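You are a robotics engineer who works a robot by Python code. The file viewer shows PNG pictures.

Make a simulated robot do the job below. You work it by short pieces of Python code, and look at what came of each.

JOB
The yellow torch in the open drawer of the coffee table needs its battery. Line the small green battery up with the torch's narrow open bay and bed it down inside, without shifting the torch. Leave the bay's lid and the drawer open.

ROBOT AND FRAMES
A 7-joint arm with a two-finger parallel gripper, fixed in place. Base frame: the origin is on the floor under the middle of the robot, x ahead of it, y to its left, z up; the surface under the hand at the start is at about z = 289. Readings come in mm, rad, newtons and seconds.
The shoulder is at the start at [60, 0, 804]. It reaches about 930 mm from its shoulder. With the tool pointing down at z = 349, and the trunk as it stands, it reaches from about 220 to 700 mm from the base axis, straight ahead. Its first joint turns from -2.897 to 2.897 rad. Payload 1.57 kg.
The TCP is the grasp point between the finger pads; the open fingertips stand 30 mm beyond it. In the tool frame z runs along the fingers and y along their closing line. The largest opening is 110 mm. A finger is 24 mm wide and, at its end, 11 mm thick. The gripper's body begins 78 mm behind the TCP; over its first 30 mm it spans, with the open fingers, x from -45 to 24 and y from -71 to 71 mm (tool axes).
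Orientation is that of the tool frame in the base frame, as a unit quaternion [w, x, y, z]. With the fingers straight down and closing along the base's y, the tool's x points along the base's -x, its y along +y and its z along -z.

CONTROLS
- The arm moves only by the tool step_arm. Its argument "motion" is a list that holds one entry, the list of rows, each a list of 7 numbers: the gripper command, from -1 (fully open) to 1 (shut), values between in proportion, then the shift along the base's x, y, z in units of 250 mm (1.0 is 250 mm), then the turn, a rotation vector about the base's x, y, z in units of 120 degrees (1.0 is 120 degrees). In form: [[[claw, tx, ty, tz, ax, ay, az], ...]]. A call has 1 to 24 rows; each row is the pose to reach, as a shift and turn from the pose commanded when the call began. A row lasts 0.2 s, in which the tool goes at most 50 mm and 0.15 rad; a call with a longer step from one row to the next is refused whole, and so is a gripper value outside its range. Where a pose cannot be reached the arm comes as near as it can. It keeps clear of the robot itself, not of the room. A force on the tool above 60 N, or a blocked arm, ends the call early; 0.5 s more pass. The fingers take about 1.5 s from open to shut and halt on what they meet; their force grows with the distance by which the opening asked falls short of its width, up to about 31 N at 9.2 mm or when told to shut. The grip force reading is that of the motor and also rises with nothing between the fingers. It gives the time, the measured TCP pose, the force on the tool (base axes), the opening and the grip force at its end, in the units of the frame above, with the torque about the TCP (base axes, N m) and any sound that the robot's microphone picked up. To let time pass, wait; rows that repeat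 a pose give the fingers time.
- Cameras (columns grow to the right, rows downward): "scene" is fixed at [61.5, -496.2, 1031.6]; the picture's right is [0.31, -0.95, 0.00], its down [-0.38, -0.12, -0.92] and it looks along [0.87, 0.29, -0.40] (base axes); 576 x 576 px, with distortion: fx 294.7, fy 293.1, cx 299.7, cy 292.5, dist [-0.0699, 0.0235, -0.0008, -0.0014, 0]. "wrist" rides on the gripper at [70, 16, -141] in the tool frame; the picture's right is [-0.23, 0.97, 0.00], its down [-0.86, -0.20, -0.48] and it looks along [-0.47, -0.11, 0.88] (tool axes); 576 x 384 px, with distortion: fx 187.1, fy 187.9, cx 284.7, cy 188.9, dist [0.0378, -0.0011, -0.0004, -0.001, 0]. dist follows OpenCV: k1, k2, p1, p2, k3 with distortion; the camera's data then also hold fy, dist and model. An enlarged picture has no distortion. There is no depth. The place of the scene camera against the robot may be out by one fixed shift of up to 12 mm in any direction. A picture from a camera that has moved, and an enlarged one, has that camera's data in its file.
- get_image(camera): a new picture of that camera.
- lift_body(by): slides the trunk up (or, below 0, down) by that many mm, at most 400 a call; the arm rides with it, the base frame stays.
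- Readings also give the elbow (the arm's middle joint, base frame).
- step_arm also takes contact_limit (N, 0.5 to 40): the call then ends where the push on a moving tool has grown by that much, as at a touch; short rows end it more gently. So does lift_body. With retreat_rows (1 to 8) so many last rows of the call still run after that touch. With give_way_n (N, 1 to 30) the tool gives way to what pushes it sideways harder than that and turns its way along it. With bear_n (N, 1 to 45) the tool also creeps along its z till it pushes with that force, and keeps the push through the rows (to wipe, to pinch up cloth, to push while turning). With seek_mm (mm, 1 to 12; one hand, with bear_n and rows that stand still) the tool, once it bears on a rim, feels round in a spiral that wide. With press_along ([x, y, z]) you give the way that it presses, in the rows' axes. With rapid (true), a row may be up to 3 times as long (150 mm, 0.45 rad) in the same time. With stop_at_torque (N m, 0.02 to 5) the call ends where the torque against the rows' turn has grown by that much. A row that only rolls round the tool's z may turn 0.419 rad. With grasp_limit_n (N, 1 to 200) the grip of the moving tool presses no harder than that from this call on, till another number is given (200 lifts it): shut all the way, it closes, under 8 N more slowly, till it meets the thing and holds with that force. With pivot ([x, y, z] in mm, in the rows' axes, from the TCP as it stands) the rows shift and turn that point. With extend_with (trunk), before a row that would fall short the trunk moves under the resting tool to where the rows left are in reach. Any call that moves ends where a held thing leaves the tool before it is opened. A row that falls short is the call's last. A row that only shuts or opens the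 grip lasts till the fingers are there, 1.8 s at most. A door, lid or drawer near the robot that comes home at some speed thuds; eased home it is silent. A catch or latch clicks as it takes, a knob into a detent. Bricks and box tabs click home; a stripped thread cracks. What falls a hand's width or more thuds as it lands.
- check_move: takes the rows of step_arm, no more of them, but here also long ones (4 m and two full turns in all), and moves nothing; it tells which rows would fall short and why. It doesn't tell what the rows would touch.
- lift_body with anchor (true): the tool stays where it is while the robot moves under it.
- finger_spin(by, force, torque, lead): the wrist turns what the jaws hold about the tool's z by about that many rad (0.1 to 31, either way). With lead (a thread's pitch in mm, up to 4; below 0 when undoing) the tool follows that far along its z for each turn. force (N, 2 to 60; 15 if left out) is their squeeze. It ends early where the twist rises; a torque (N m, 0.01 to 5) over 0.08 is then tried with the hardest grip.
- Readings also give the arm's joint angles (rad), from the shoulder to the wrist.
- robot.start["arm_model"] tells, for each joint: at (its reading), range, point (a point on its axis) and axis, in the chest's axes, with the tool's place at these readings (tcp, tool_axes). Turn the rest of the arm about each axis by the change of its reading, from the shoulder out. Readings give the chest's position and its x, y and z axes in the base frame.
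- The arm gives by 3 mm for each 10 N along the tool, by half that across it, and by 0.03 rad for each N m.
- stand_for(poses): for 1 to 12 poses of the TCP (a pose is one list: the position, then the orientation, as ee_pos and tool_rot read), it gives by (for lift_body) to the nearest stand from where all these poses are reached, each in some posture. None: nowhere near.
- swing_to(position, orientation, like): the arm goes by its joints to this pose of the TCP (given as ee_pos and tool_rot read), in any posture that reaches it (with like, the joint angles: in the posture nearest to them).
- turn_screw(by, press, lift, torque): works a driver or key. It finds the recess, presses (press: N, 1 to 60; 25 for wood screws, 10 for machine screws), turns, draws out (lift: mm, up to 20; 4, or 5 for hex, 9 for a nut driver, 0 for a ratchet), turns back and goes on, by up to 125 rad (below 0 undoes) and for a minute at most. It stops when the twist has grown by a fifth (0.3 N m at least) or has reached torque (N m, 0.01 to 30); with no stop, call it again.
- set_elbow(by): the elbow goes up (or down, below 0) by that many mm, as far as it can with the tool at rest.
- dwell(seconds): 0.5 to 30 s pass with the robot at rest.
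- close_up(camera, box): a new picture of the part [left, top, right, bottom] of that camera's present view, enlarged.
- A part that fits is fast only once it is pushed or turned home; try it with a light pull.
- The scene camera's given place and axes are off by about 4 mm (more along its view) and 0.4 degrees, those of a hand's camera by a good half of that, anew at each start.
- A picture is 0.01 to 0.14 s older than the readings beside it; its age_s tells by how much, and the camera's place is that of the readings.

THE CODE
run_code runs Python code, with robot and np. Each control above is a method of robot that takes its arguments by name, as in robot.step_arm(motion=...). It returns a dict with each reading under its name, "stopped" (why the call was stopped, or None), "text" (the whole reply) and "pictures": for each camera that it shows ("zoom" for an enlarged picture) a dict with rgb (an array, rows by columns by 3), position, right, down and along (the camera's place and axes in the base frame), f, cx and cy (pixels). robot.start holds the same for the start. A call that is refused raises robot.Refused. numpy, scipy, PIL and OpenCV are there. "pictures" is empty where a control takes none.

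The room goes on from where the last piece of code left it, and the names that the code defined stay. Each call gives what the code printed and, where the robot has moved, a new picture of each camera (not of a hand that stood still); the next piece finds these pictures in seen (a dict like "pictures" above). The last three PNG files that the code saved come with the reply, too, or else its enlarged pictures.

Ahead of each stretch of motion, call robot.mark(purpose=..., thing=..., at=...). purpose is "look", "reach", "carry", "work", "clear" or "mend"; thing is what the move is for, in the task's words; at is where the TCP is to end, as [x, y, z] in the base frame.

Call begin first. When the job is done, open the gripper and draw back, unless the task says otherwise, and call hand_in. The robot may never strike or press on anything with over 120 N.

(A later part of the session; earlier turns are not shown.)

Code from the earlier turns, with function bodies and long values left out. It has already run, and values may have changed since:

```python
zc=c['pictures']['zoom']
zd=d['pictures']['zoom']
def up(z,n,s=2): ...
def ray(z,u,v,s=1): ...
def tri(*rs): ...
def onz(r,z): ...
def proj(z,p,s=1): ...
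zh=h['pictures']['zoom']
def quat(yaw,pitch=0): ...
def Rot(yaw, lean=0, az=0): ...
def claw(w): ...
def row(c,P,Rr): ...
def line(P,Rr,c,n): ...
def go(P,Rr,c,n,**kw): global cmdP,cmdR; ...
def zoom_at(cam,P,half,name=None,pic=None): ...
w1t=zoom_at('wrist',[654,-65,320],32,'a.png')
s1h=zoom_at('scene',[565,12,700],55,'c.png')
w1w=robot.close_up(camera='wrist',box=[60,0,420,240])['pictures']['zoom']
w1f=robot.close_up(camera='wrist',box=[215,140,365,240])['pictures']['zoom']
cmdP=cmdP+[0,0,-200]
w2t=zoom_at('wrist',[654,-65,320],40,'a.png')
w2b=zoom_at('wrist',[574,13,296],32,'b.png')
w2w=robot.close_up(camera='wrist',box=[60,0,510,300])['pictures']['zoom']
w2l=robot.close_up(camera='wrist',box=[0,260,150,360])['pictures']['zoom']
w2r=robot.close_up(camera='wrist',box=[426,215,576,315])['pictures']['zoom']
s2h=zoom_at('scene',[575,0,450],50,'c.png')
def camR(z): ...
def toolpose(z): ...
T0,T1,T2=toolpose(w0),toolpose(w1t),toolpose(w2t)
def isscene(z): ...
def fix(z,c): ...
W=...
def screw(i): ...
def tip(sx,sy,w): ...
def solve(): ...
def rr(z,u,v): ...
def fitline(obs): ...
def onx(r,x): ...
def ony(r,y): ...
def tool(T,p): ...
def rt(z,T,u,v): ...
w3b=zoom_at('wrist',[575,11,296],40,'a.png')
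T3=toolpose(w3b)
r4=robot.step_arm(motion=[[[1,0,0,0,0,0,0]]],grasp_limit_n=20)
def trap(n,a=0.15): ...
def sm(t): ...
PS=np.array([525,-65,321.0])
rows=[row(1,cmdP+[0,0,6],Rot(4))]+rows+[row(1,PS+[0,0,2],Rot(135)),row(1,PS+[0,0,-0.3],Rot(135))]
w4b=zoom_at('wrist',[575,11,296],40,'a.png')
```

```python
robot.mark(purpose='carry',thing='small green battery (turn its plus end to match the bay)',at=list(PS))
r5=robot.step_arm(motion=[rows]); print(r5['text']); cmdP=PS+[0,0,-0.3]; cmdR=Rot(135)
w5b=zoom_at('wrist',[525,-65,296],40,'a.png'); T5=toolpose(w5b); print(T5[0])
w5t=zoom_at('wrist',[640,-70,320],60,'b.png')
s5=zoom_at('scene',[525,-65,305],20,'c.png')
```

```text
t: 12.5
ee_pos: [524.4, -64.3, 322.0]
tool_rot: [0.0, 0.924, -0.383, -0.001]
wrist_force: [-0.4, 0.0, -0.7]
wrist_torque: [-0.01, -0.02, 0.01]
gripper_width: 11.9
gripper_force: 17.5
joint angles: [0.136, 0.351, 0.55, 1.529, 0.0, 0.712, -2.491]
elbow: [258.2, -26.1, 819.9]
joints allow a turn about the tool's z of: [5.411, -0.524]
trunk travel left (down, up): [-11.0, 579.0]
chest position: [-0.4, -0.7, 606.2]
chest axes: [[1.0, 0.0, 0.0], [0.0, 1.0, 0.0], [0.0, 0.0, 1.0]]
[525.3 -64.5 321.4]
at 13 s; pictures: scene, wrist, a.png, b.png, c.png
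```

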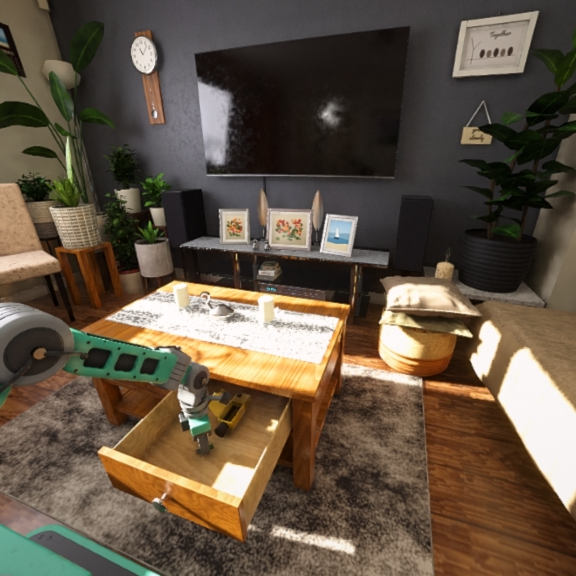

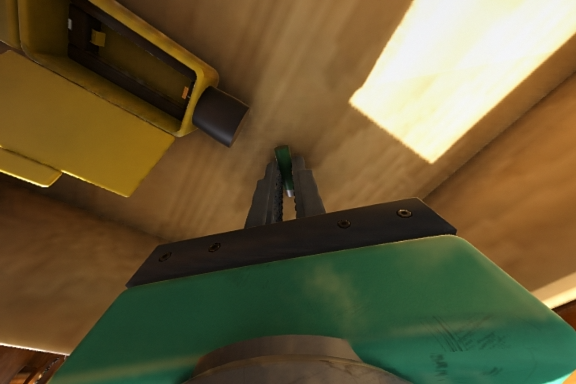

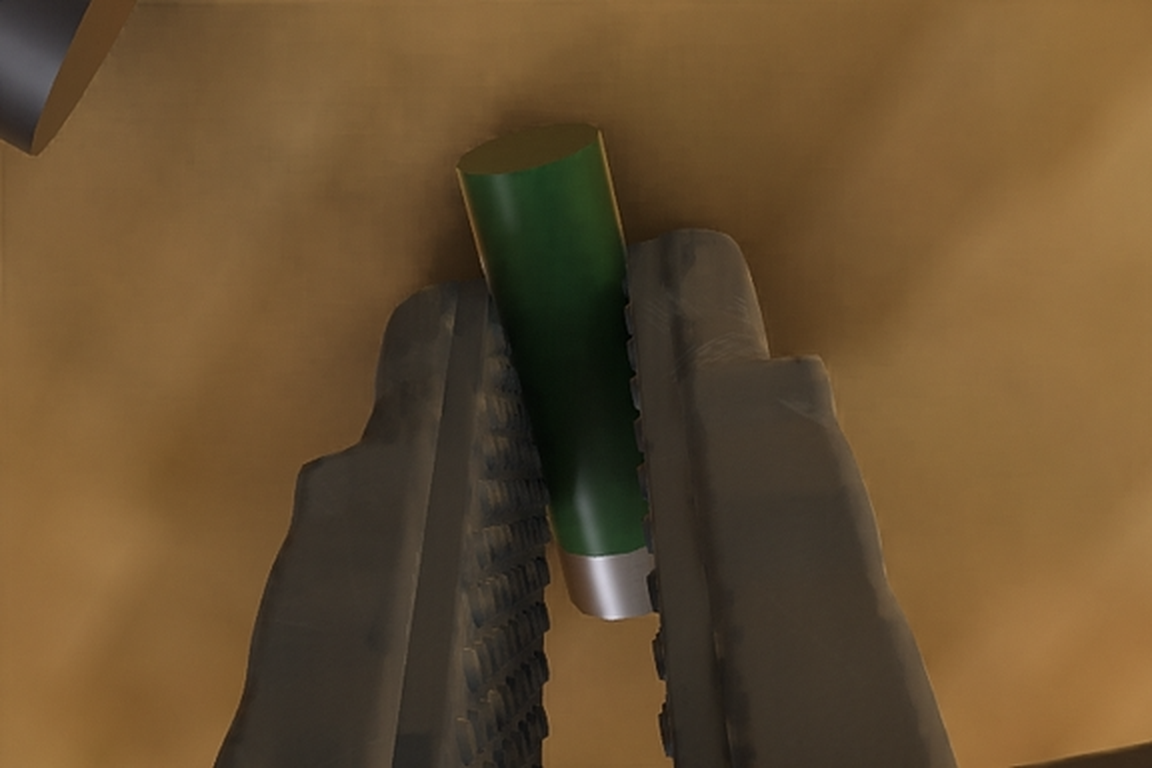

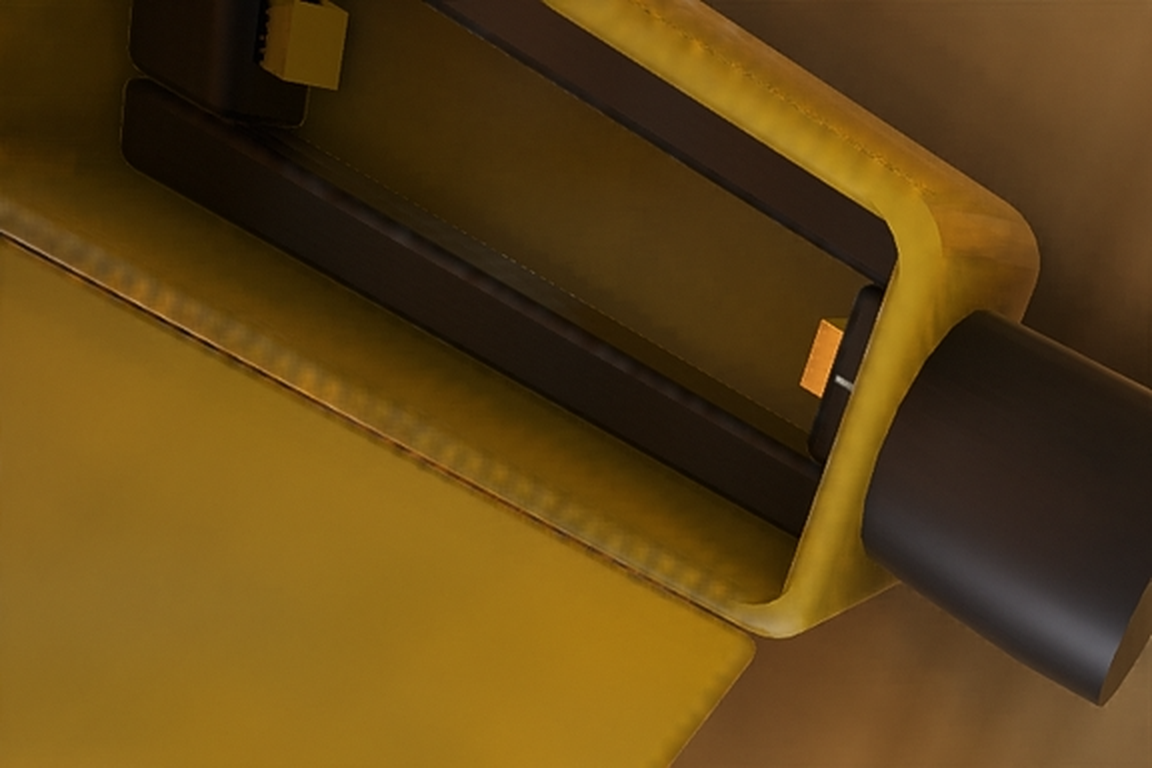

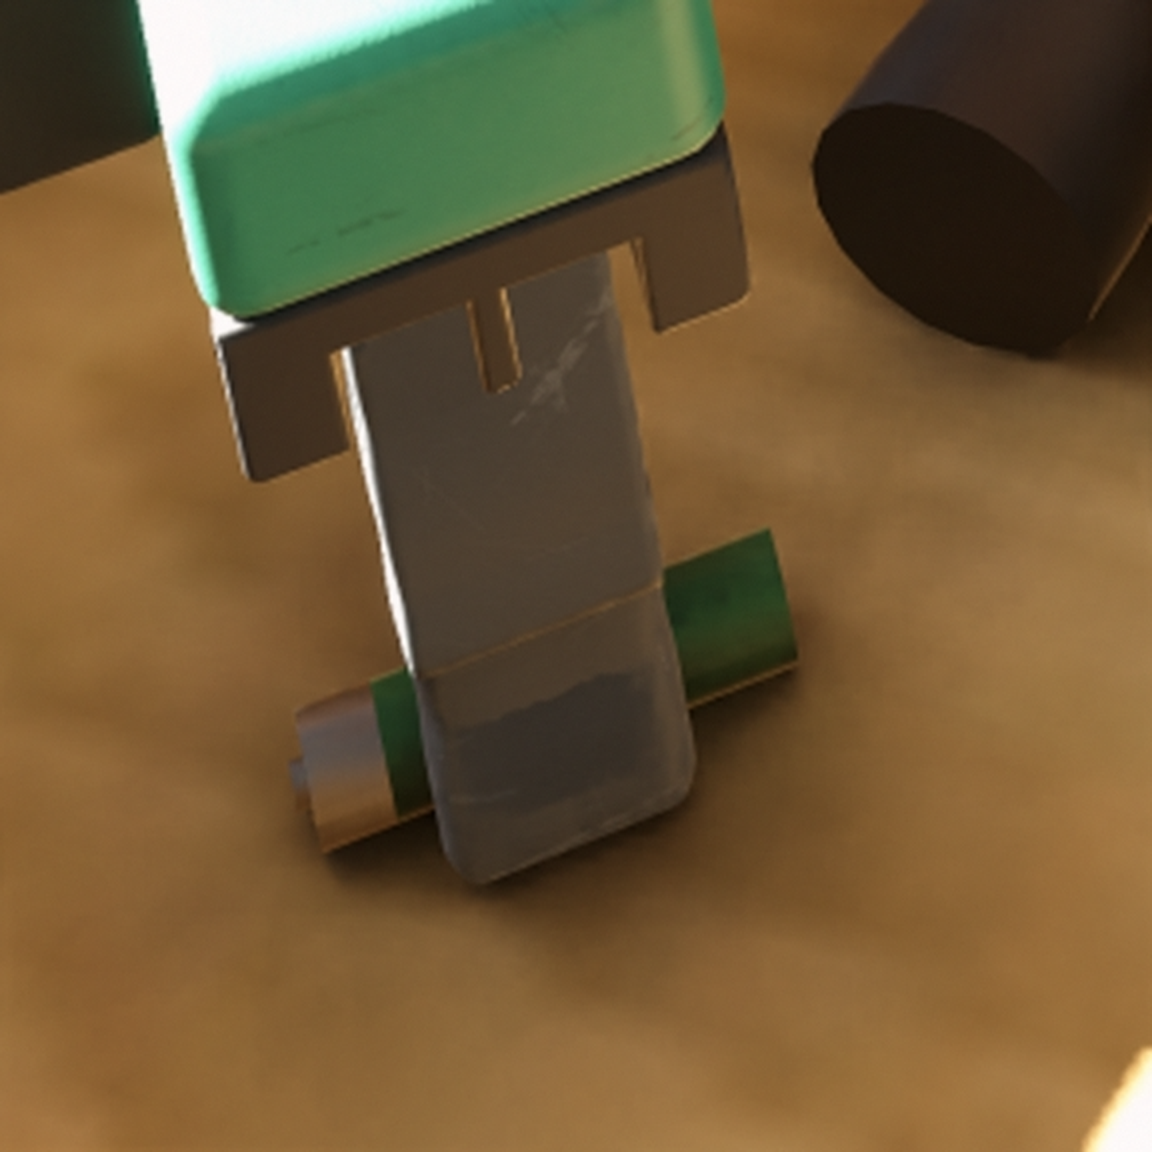

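```python
w5f=robot.close_up(camera='wrist',box=[40,0,145,70])['pictures']['zoom']; up(w5f,'a.png')
w5n=robot.close_up(camera='wrist',box=[140,60,260,150])['pictures']['zoom']; up(w5n,'b.png')
w5w=robot.close_up(camera='wrist',box=[0,0,306,204])['pictures']['zoom']; up(w5w,'c.png')
```

```text
at 13 s; pictures: a.png, b.png, c.png
```

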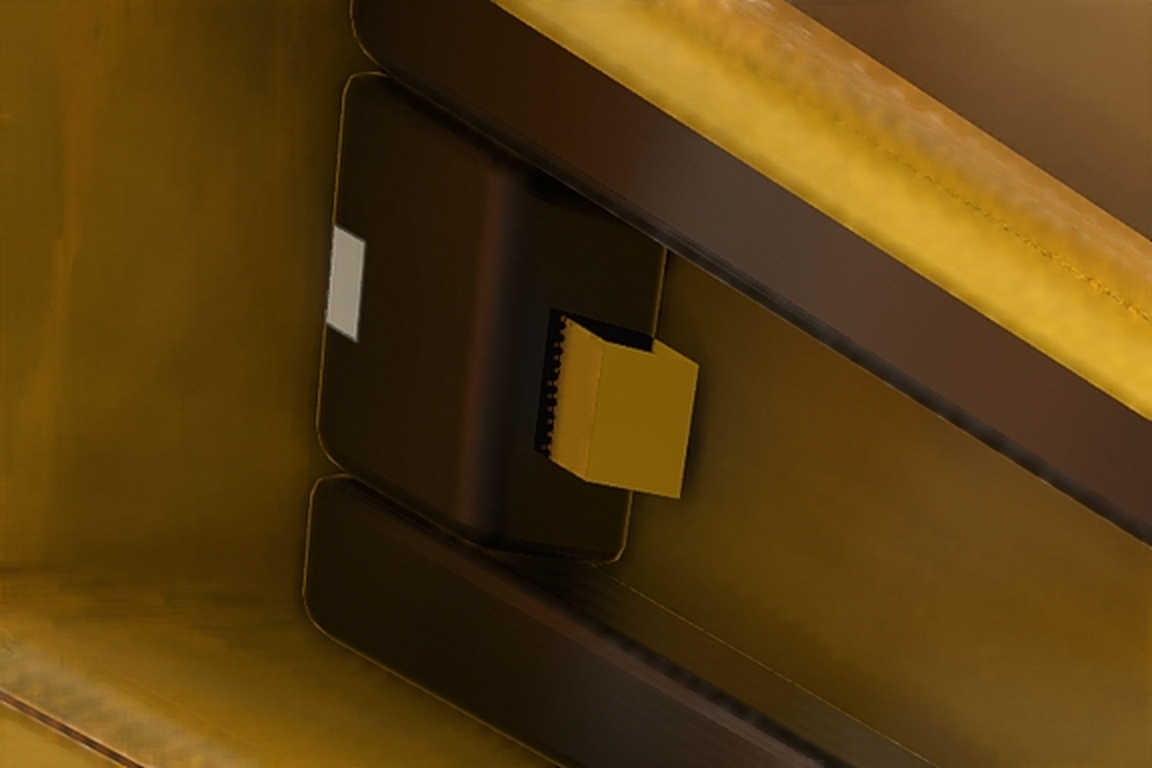

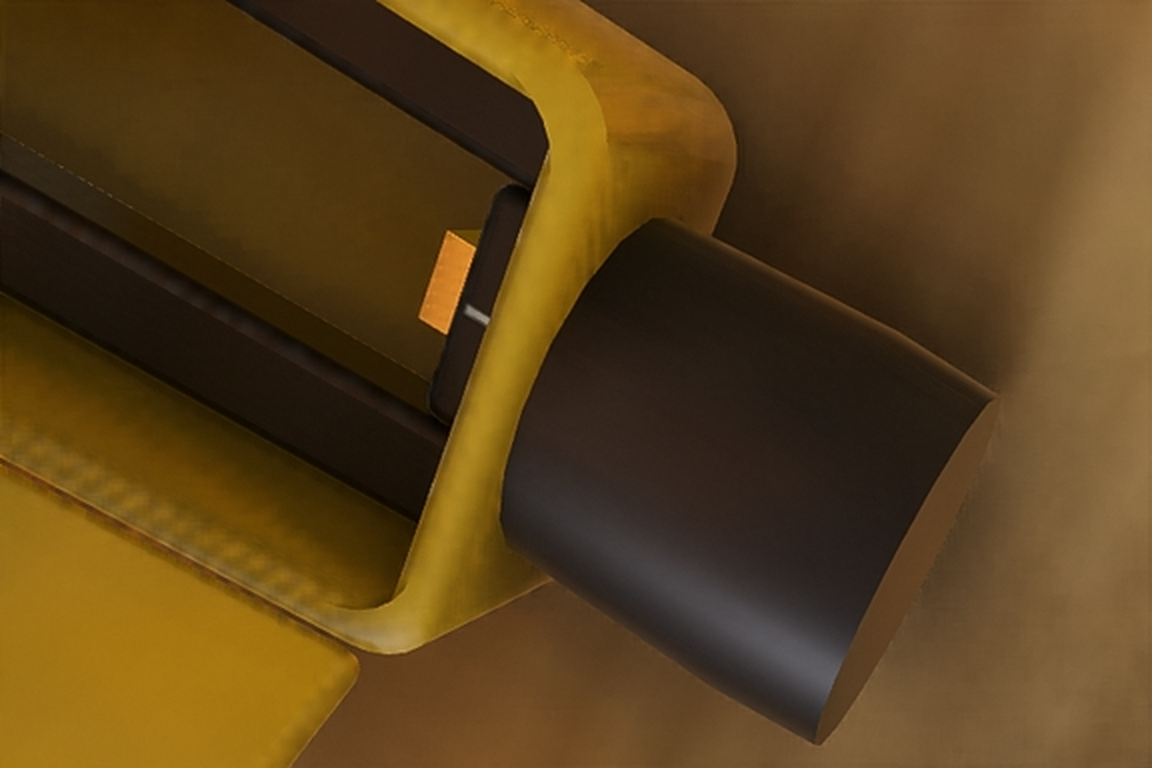

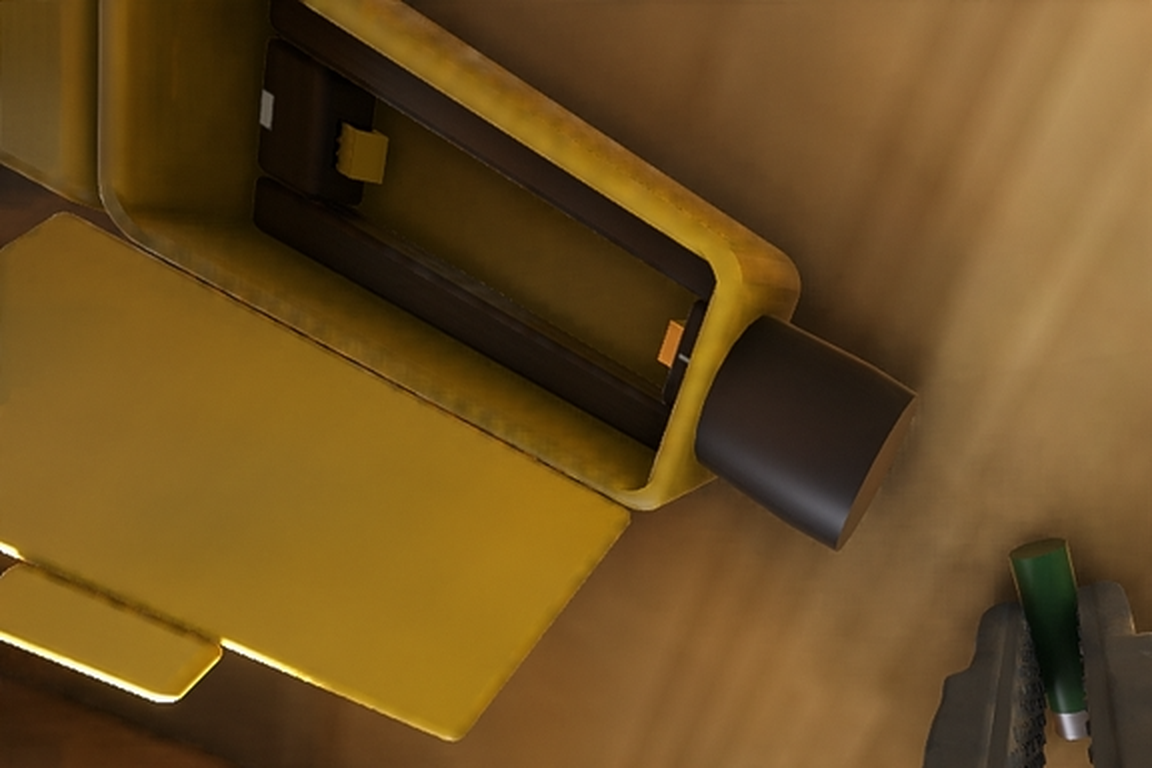

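```python
W['mark'].append((w5f,346,284)); W['cfar'].append((w5f,596,412)); W['cnear'].append((w5n,434,274)); W['lidnt'].append((w5w,455,742)); W['head'].append((w5n,908,571))
W['plus']=[(w1t,488,226),(w5n,467,309),(zd,443,276)]
W['cfarbot']=[(w5f,689,431),(zd,475,496),(zc,694,535)]
C=solve()
def tcp_of(tipP,Rr): return np.array(tipP,float)-30*Rr.apply([0,0,1])
robot.mark(purpose='clear',thing='small green battery',at=[525,-65,345])
cw=claw(28)
r=robot.step_arm(motion=[[row(1,cmdP+[0,0,-0.6],cmdR),row(cw,cmdP+[0,0,-0.6],cmdR),row(cw,cmdP+[0,0,10],cmdR),row(cw,[525,-65,345],cmdR)]]); print(r['text'])
cmdP=np.array([525,-65,345.])
rows=[row(cw,cmdP,Rot(y)) for y in (122,100,77,54,32,14)]
tipH=np.array([525-5.7,-65+5.7,315])
for k in range(1,11):
    s=np.cumsum([1,1,1,1,1,1,1,.9,.6,.3])[k-1]/8.8
    Rr=Rot(14-58.9*s,23*s,-45); rows.append(row(cw,tcp_of(np.array([525,-65,315])*(1-s)+tipH*s,Rr),Rr))
print(robot.check_move(motion=[rows])['text'])
s6=zoom_at('scene',[525,-65,305],20,'c.png'); w6b=zoom_at('wrist',[525,-65,296],40,'a.png')
```

```text
rms 0.4950090683867786 max 3.4785464299085556
[ 1.1 -1.8  0.2 -2.4  0.3 -1.7  5.2 -3.1  9.  -3.9  0.2 -3.6] [0.3 0.2 0.4 1.  0.8 1.1 1.2 1.1 0.7 1.1 1.1 1. ]
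[ 23.7  45.9  25.2 -87.1  11.6   0.8]
bnear [550.7   9.6 294.6] [0.3 0.3 0.8]
lidnt [612.8 -26.9 365.5] [0.4 0.4 0.7]
lidft [697.9 -27.2 365.6] [1.3 0.8 1.6]
mark [692.6 -80.9 307. ] [1.2 0.5 1.5]
cfar [682.3 -81.  303.3] [1.3 0.6 1.9]
cnear [627.4 -80.7 301.9] [0.4 0.3 0.9]
tabn [643.5 -20.2 372.6] [0.5 0.3 0.7]
tabf [667.  -20.5 373. ] [0.6 0.4 0.9]
head [580.5 -80.6 306.9] [0.3 0.3 0.7]
fro [ 358.3 -276.3  416.9] [0.5 0.7 1.1]
fri [ 375.  -275.9  415.9] [0.5 0.7 0.9]
flR [ 384.2 -261.7  287.4] [1.  2.1 4.3]
flL [382.6  91.  282.9] [1.4 1.5 4.7]
sun1 [ 410.7 -143.   287.8] [1.6 2.4 5.1]
sun2 [ 525.4 -144.2  288.2] [1.4 1.6 3.3]
plus [622.6 -80.5 305.5] [0.5 0.3 1.3]
cfarbot [682.7 -80.8 295.6] [1.1 0.5 1.6]
t: 14.2
ee_pos: [523.3, -62.6, 344.5]
tool_rot: [0.0, 0.924, -0.383, 0.0]
wrist_force: [0.5, -0.7, 1.5]
wrist_torque: [0.01, 0.01, 0.01]
gripper_width: 27.8
gripper_force: 0.0
joint angles: [0.136, 0.302, 0.534, 1.553, 0.0, 0.752, -2.489]
elbow: [246.0, -25.4, 832.9]
joints allow a turn about the tool's z of: [5.411, -0.524]
trunk travel left (down, up): [-11.0, 579.0]
chest position: [-0.4, -0.7, 606.1]
chest axes: [[1.0, 0.0, 0.0], [0.0, 1.0, 0.0], [0.0, 0.0, 1.0]]
every row is in reach
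at 14 s; pictures: scene, wrist, c.png, a.png
```

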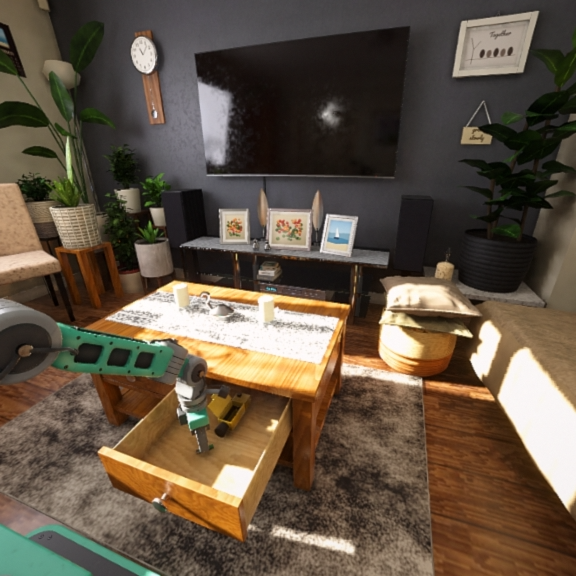

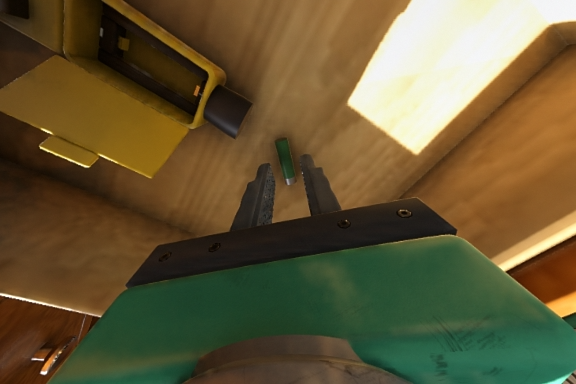

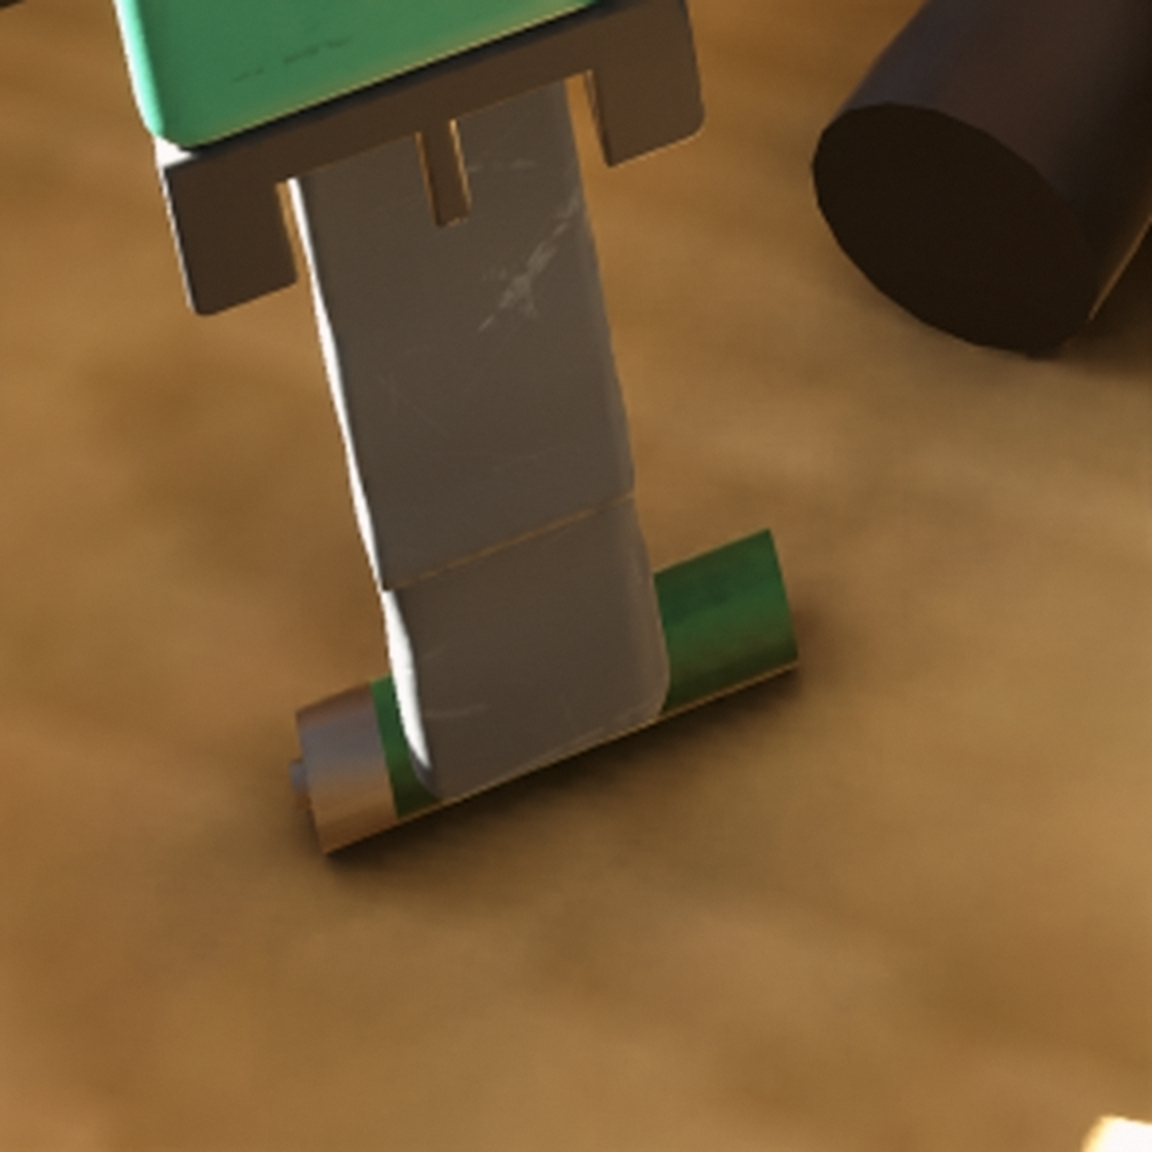

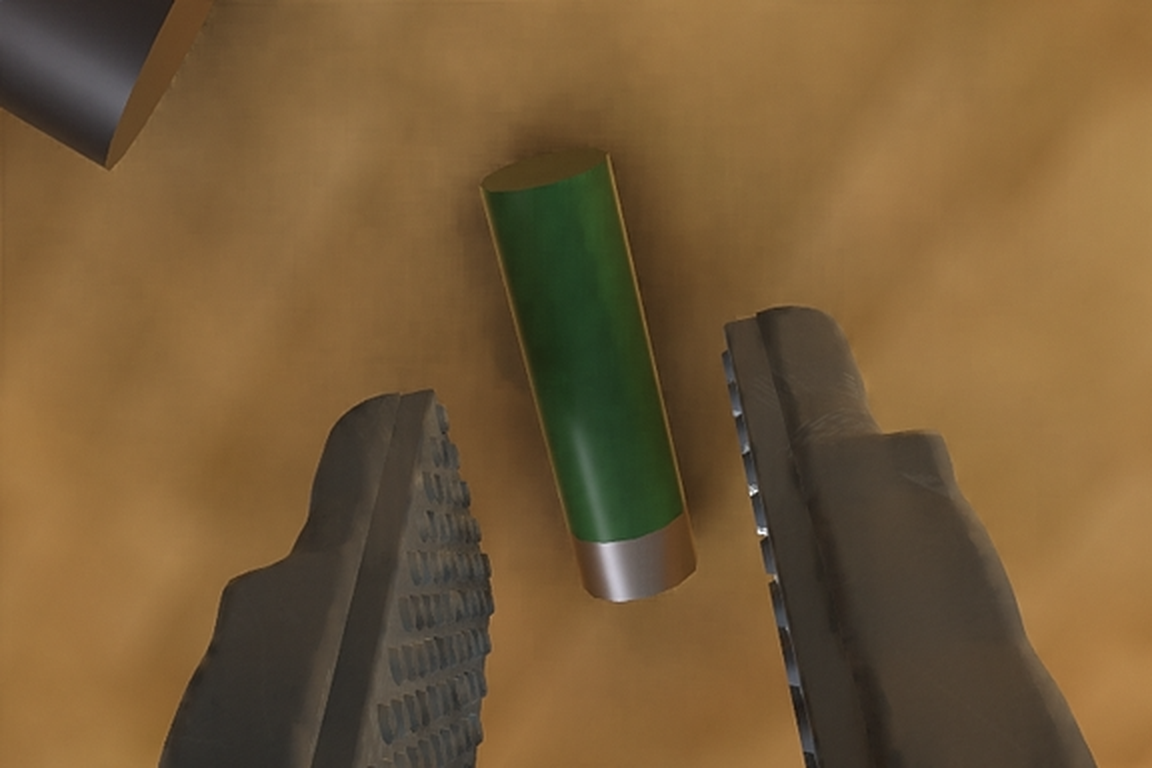

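```python
w6w=robot.close_up(camera='wrist',box=[90,10,270,130])['pictures']['zoom']; up(w6w,'w6w.png')
RG=Rot(-44.9,23,-45)
robot.mark(purpose='reach',thing='small green battery',at=list(tcp_of([519.3,-59.3,295.3],RG)))
r=robot.step_arm(motion=[rows]); print(r['text']); cmdP=tcp_of(tipH,RG); cmdR=RG; print('cmd',cmdP)
s7=zoom_at('scene',[525,-65,305],20,'c.png'); w7b=zoom_at('wrist',[525,-65,296],40,'a.png'); T7=toolpose(w7b); print(T7[0])
```

```text
t: 17.6
ee_pos: [511.0, -49.6, 342.7]
tool_rot: [0.183, 0.373, 0.906, -0.076]
wrist_force: [0.5, -0.2, -0.4]
wrist_torque: [0.03, 0.01, 0.0]
gripper_width: 27.8
gripper_force: 0.0
joint angles: [-0.108, 0.087, 0.674, 1.785, 0.325, 0.318, 0.742]
elbow: [202.7, 18.2, 847.7]
joints allow a turn about the tool's z of: [2.269, -3.665]
trunk travel left (down, up): [-11.0, 579.0]
chest position: [-0.4, -0.7, 606.2]
chest axes: [[1.0, 0.0, 0.0], [0.0, 1.0, 0.0], [0.0, 0.0, 1.0]]
cmd [511.  -51.  342.6]
[511.4 -50.8 342.2]
at 18 s; pictures: scene, wrist, w6w.png, c.png, a.png
```

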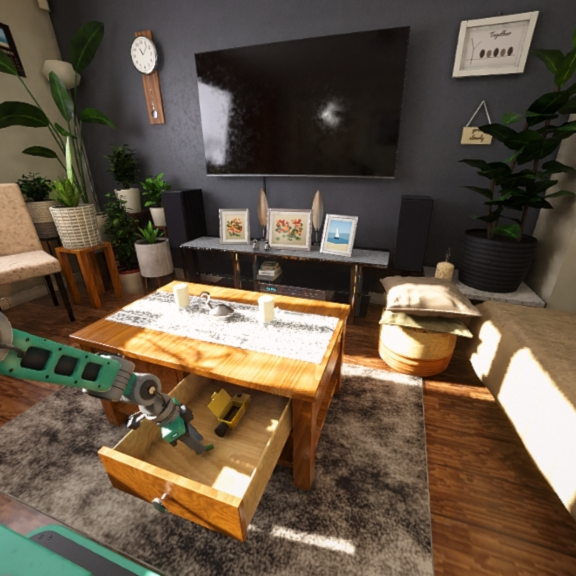

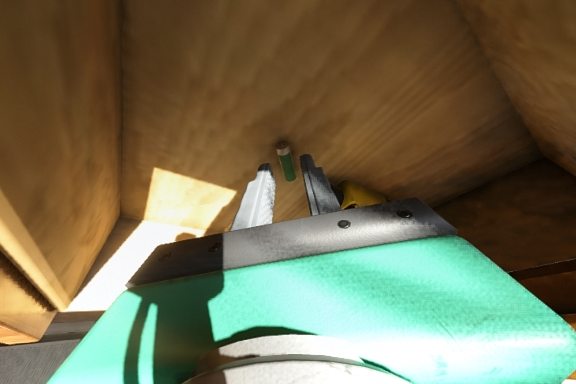

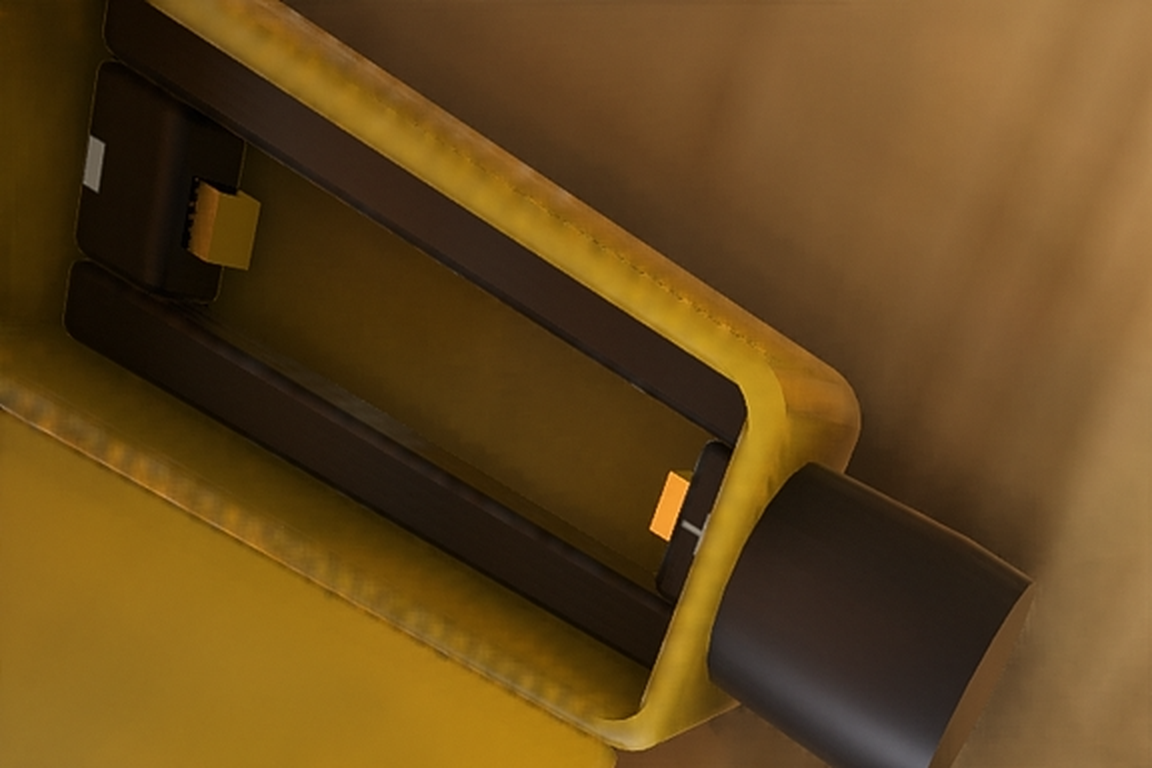

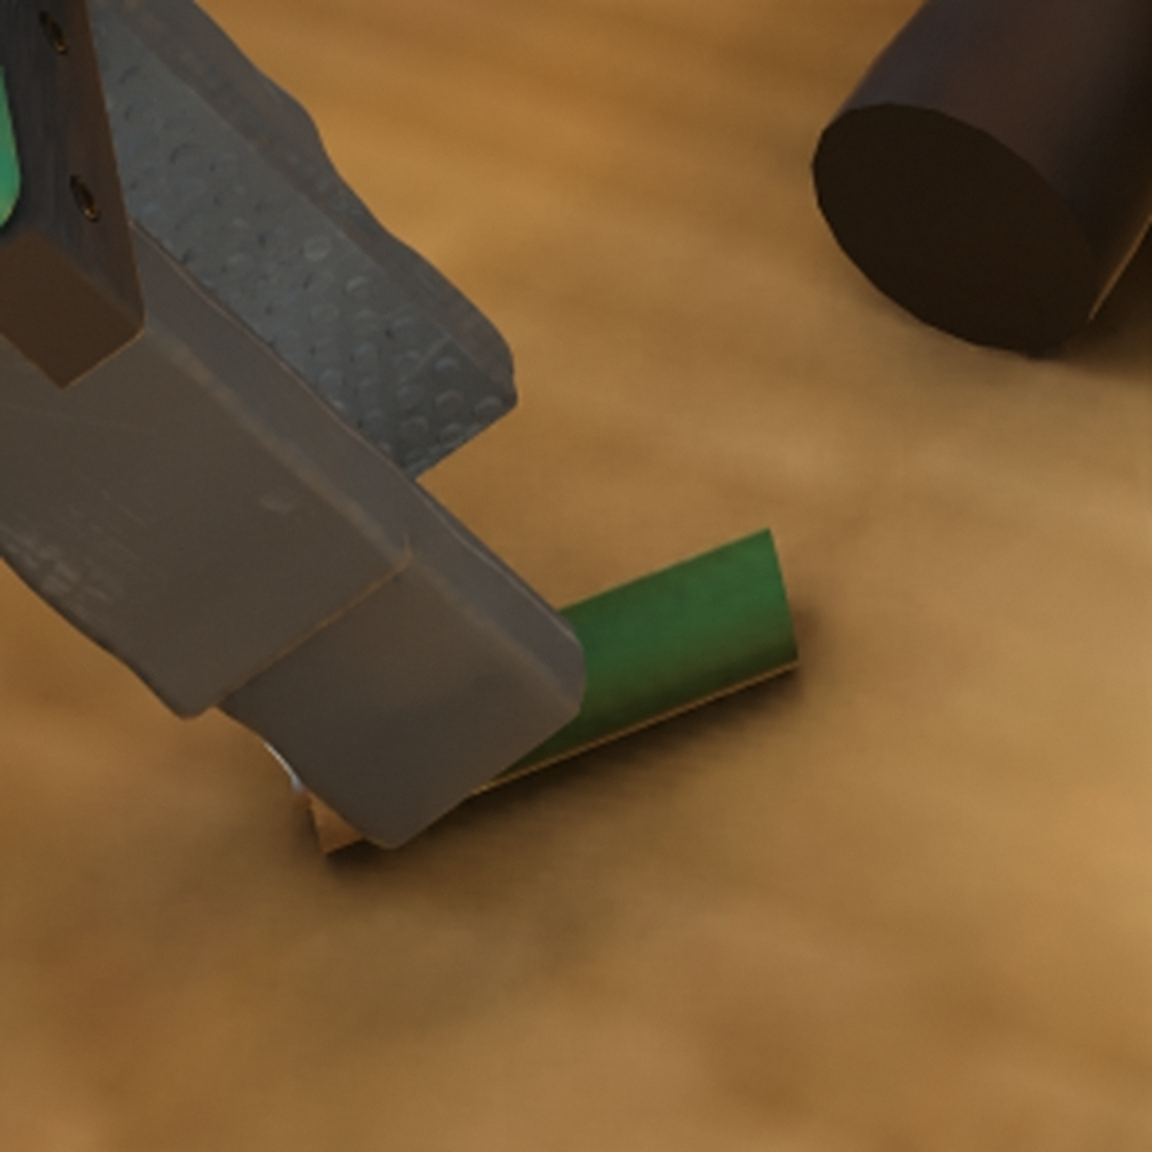

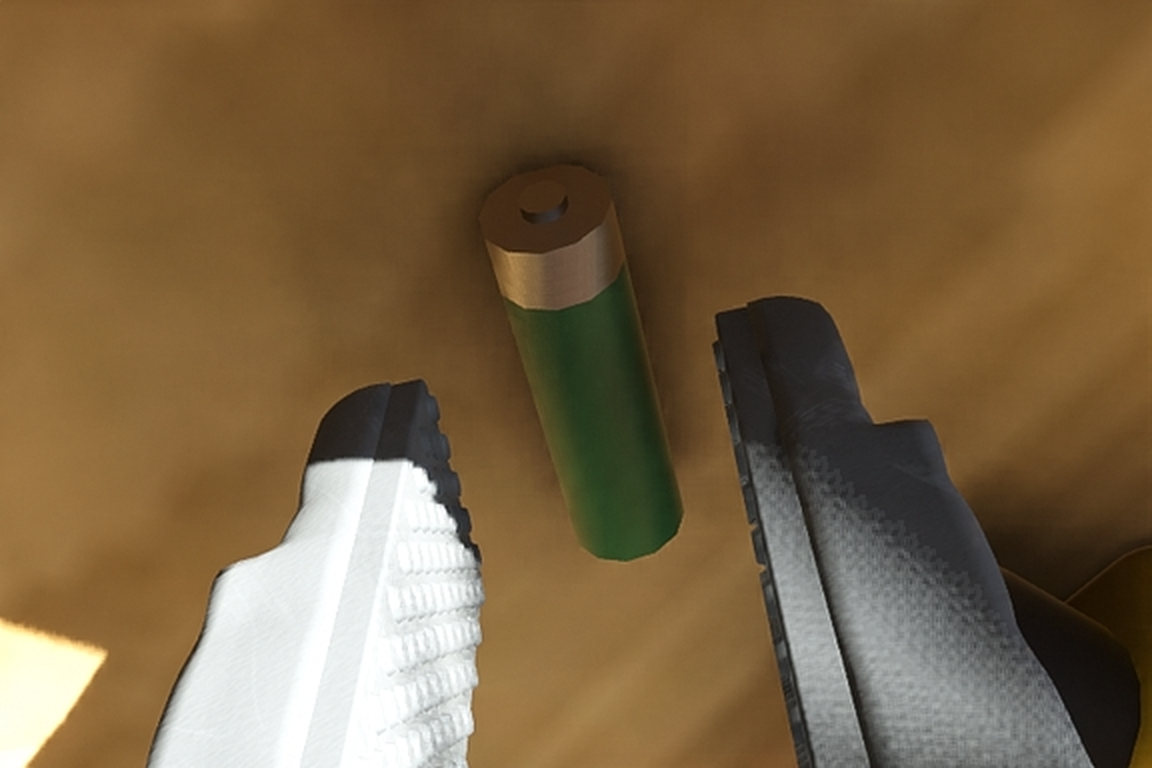

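```python
nub=tri(rr(w7b,543,197),rr(s6,296,783)); flat=tri(rr(w6b,545,170),rr(s6,784,596)); cap=tri(rr(w7b,546,208),rr(s6,312,781),rr(w6b,640,574))
print(nub,flat,cap, np.linalg.norm(nub[0]-flat[0]))
RP=Rot(0,23)
for tp in ([646,-80.7,312],[640,-80.7,345]):
    print(robot.check_move(motion=[[row(1,tcp_of(tp,RP),RP)]])['text'])
TG=tcp_of([519.3,-59.3,295],RG)
for n,p in (('cam low',[84,11,-137]),('cam low2',[78,34,-137]),('cam outer',[90,35,-156])): print(n,TG+RG.apply(p))
```

```text
(array([507.7, -46.9, 294.9]), [0.4, 0.4]) (array([541.8, -82.9, 296.5]), [0.3, 0.3]) (array([508.1, -48. , 295.4]), [0.4, 0.8, 0.6]) 49.658460953549586
every row is in reach
every row is in reach
cam low [426.1  49.2 415.9]
cam low2 [446.3  61.6 418.2]
cam outer [433.9  75.3 431. ]
at 18 s; pictures: scene, wrist
```

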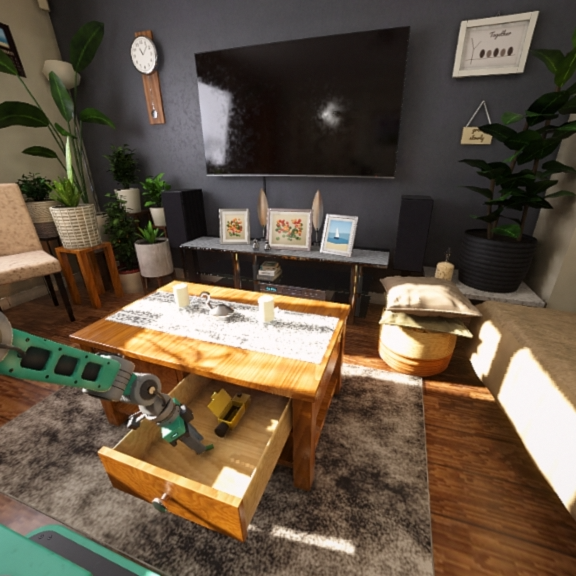

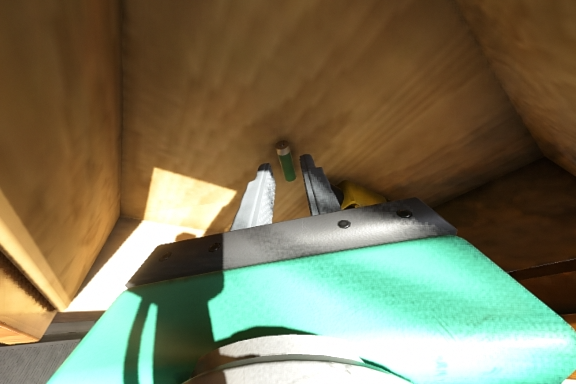

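```python
TG=tcp_of([519.9,-60,295],RG)
rows=line(TG,RG,cw,4)+[row(1,TG,RG)]
r=robot.step_arm(motion=[rows]); print(r['text']); cmdP=TG; print('cmd',cmdP)
s8=zoom_at('scene',[525,-65,305],20,'c.png'); w8b=robot.close_up(camera='wrist',box=[228,130,348,210])['pictures']['zoom']; up(w8b,'a.png'); T8=toolpose(w8b); print(T8[0])
```

```text
t: 20.1
ee_pos: [511.5, -51.4, 321.7]
tool_rot: [0.185, 0.372, 0.907, -0.076]
wrist_force: [-0.5, 0.5, 0.0]
wrist_torque: [0.02, -0.03, 0.0]
gripper_width: 12.1
gripper_force: 17.5
joint angles: [-0.105, 0.133, 0.696, 1.765, 0.319, 0.274, 0.754]
elbow: [221.0, 15.0, 839.5]
joints allow a turn about the tool's z of: [2.269, -3.665]
trunk travel left (down, up): [-11.0, 579.0]
chest position: [-0.4, -0.7, 606.2]
chest axes: [[1.0, 0.0, 0.0], [0.0, 1.0, -0.0001], [0.0, 0.0001, 1.0]]
cmd [511.6 -51.7 322.6]
[511.6 -48.8 321.4]
at 20 s; pictures: scene, wrist, c.png, a.png
```

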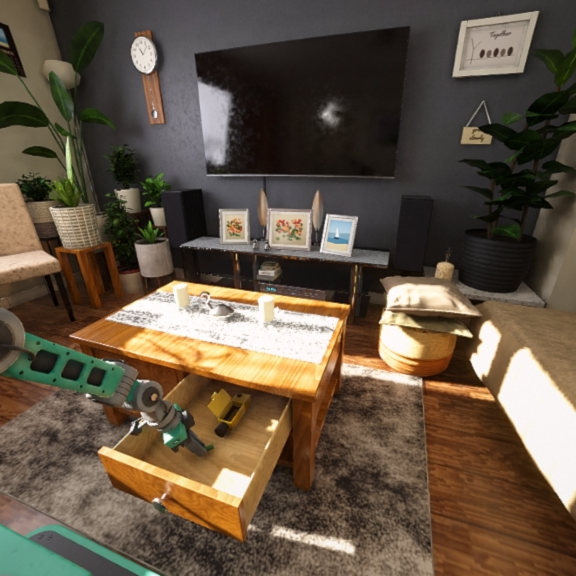

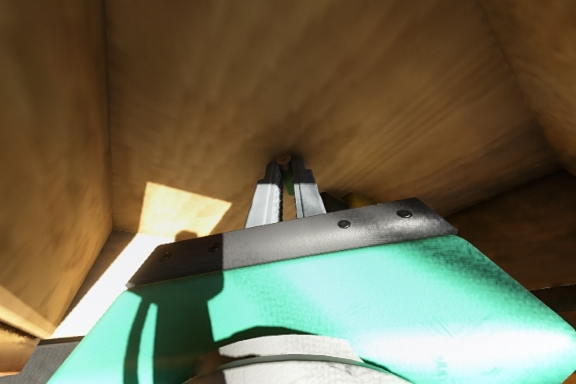

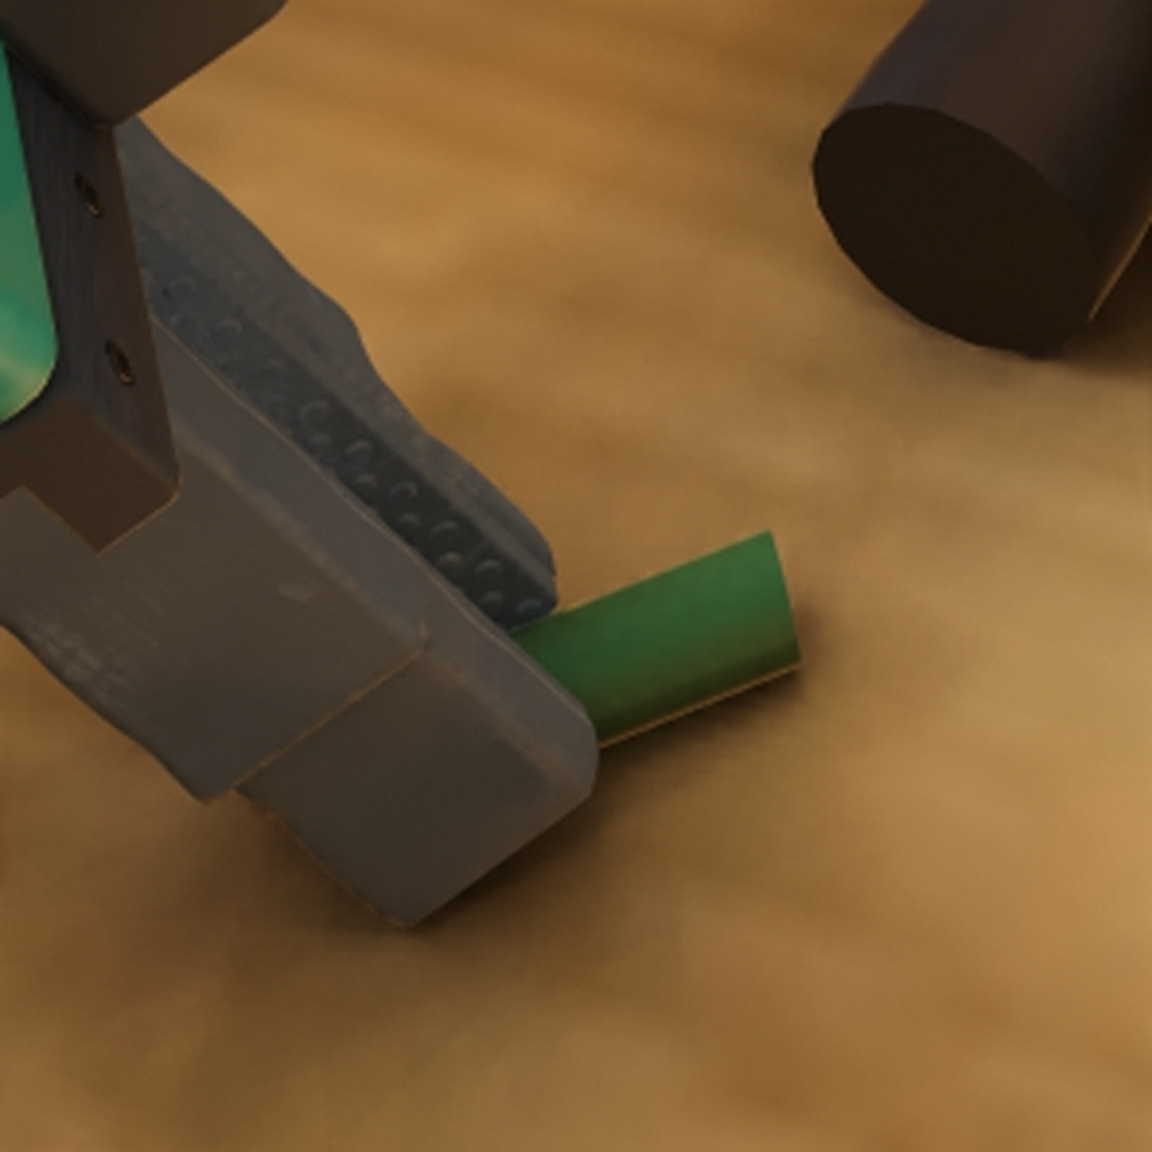

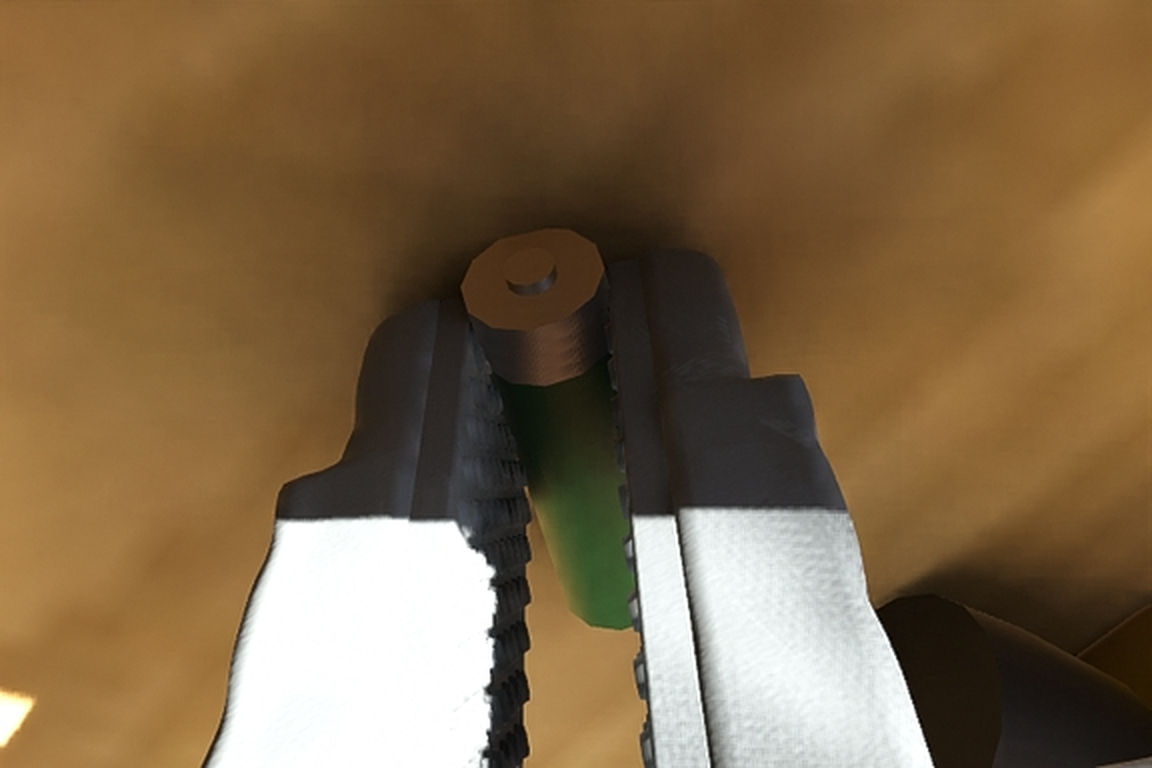

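```python
tip0=np.array([519.9,-60,295]); tip1=np.array([638,-80.8,340])
robot.mark(purpose='carry',thing='small green battery',at=list(tcp_of([647.5,-80.8,312],RP)))
rows=[];n=14
for k in range(1,n+1):
    t=k/n
    y=-44.9*(1-sm((t-0.05)/0.8)); Rr=Rot(y,23,y)
    p=tip0+(tip1-tip0)*sm((t-0.15)/0.85); p[2]=295+55*sm(t/0.42)-10*sm((t-0.65)/0.35)
    rows.append(row(1,tcp_of(p,Rr),Rr))
r=robot.step_arm(motion=[rows]); print(r['text']); cmdP=tcp_of(tip1,RP); cmdR=RP; print('cmd',cmdP)
s9=robot.close_up(camera='scene',box=[203,385,259,441])['pictures']['zoom']; up(s9,'c.png')
w9=robot.close_up(camera='wrist',box=[228,130,348,210])['pictures']['zoom']; up(w9,'a.png'); T9=toolpose(w9); print(T9[0])
w9w=robot.close_up(camera='wrist',box=[198,90,378,210])['pictures']['zoom']; up(w9w,'b.png')
```

```text
t: 23.3
ee_pos: [627.2, -80.5, 367.7]
tool_rot: [0.198, 0.001, 0.98, -0.001]
wrist_force: [-0.9, -0.6, 0.5]
wrist_torque: [0.03, 0.01, 0.02]
gripper_width: 12.0
gripper_force: 17.6
joint angles: [0.178, 0.305, 0.565, 1.484, -0.072, 0.391, -0.136]
elbow: [248.7, -32.3, 827.8]
joints allow a turn about the tool's z of: [3.142, -2.793]
trunk travel left (down, up): [-11.0, 579.0]
chest position: [-0.3, -0.7, 606.1]
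chest axes: [[1.0, 0.0, -0.0001], [0.0, 1.0, 0.0], [0.0001, 0.0, 1.0]]
cmd [626.3 -80.8 367.6]
[627.2 -78.  367.8]
at 23 s; pictures: scene, wrist, c.png, a.png, b.png
```

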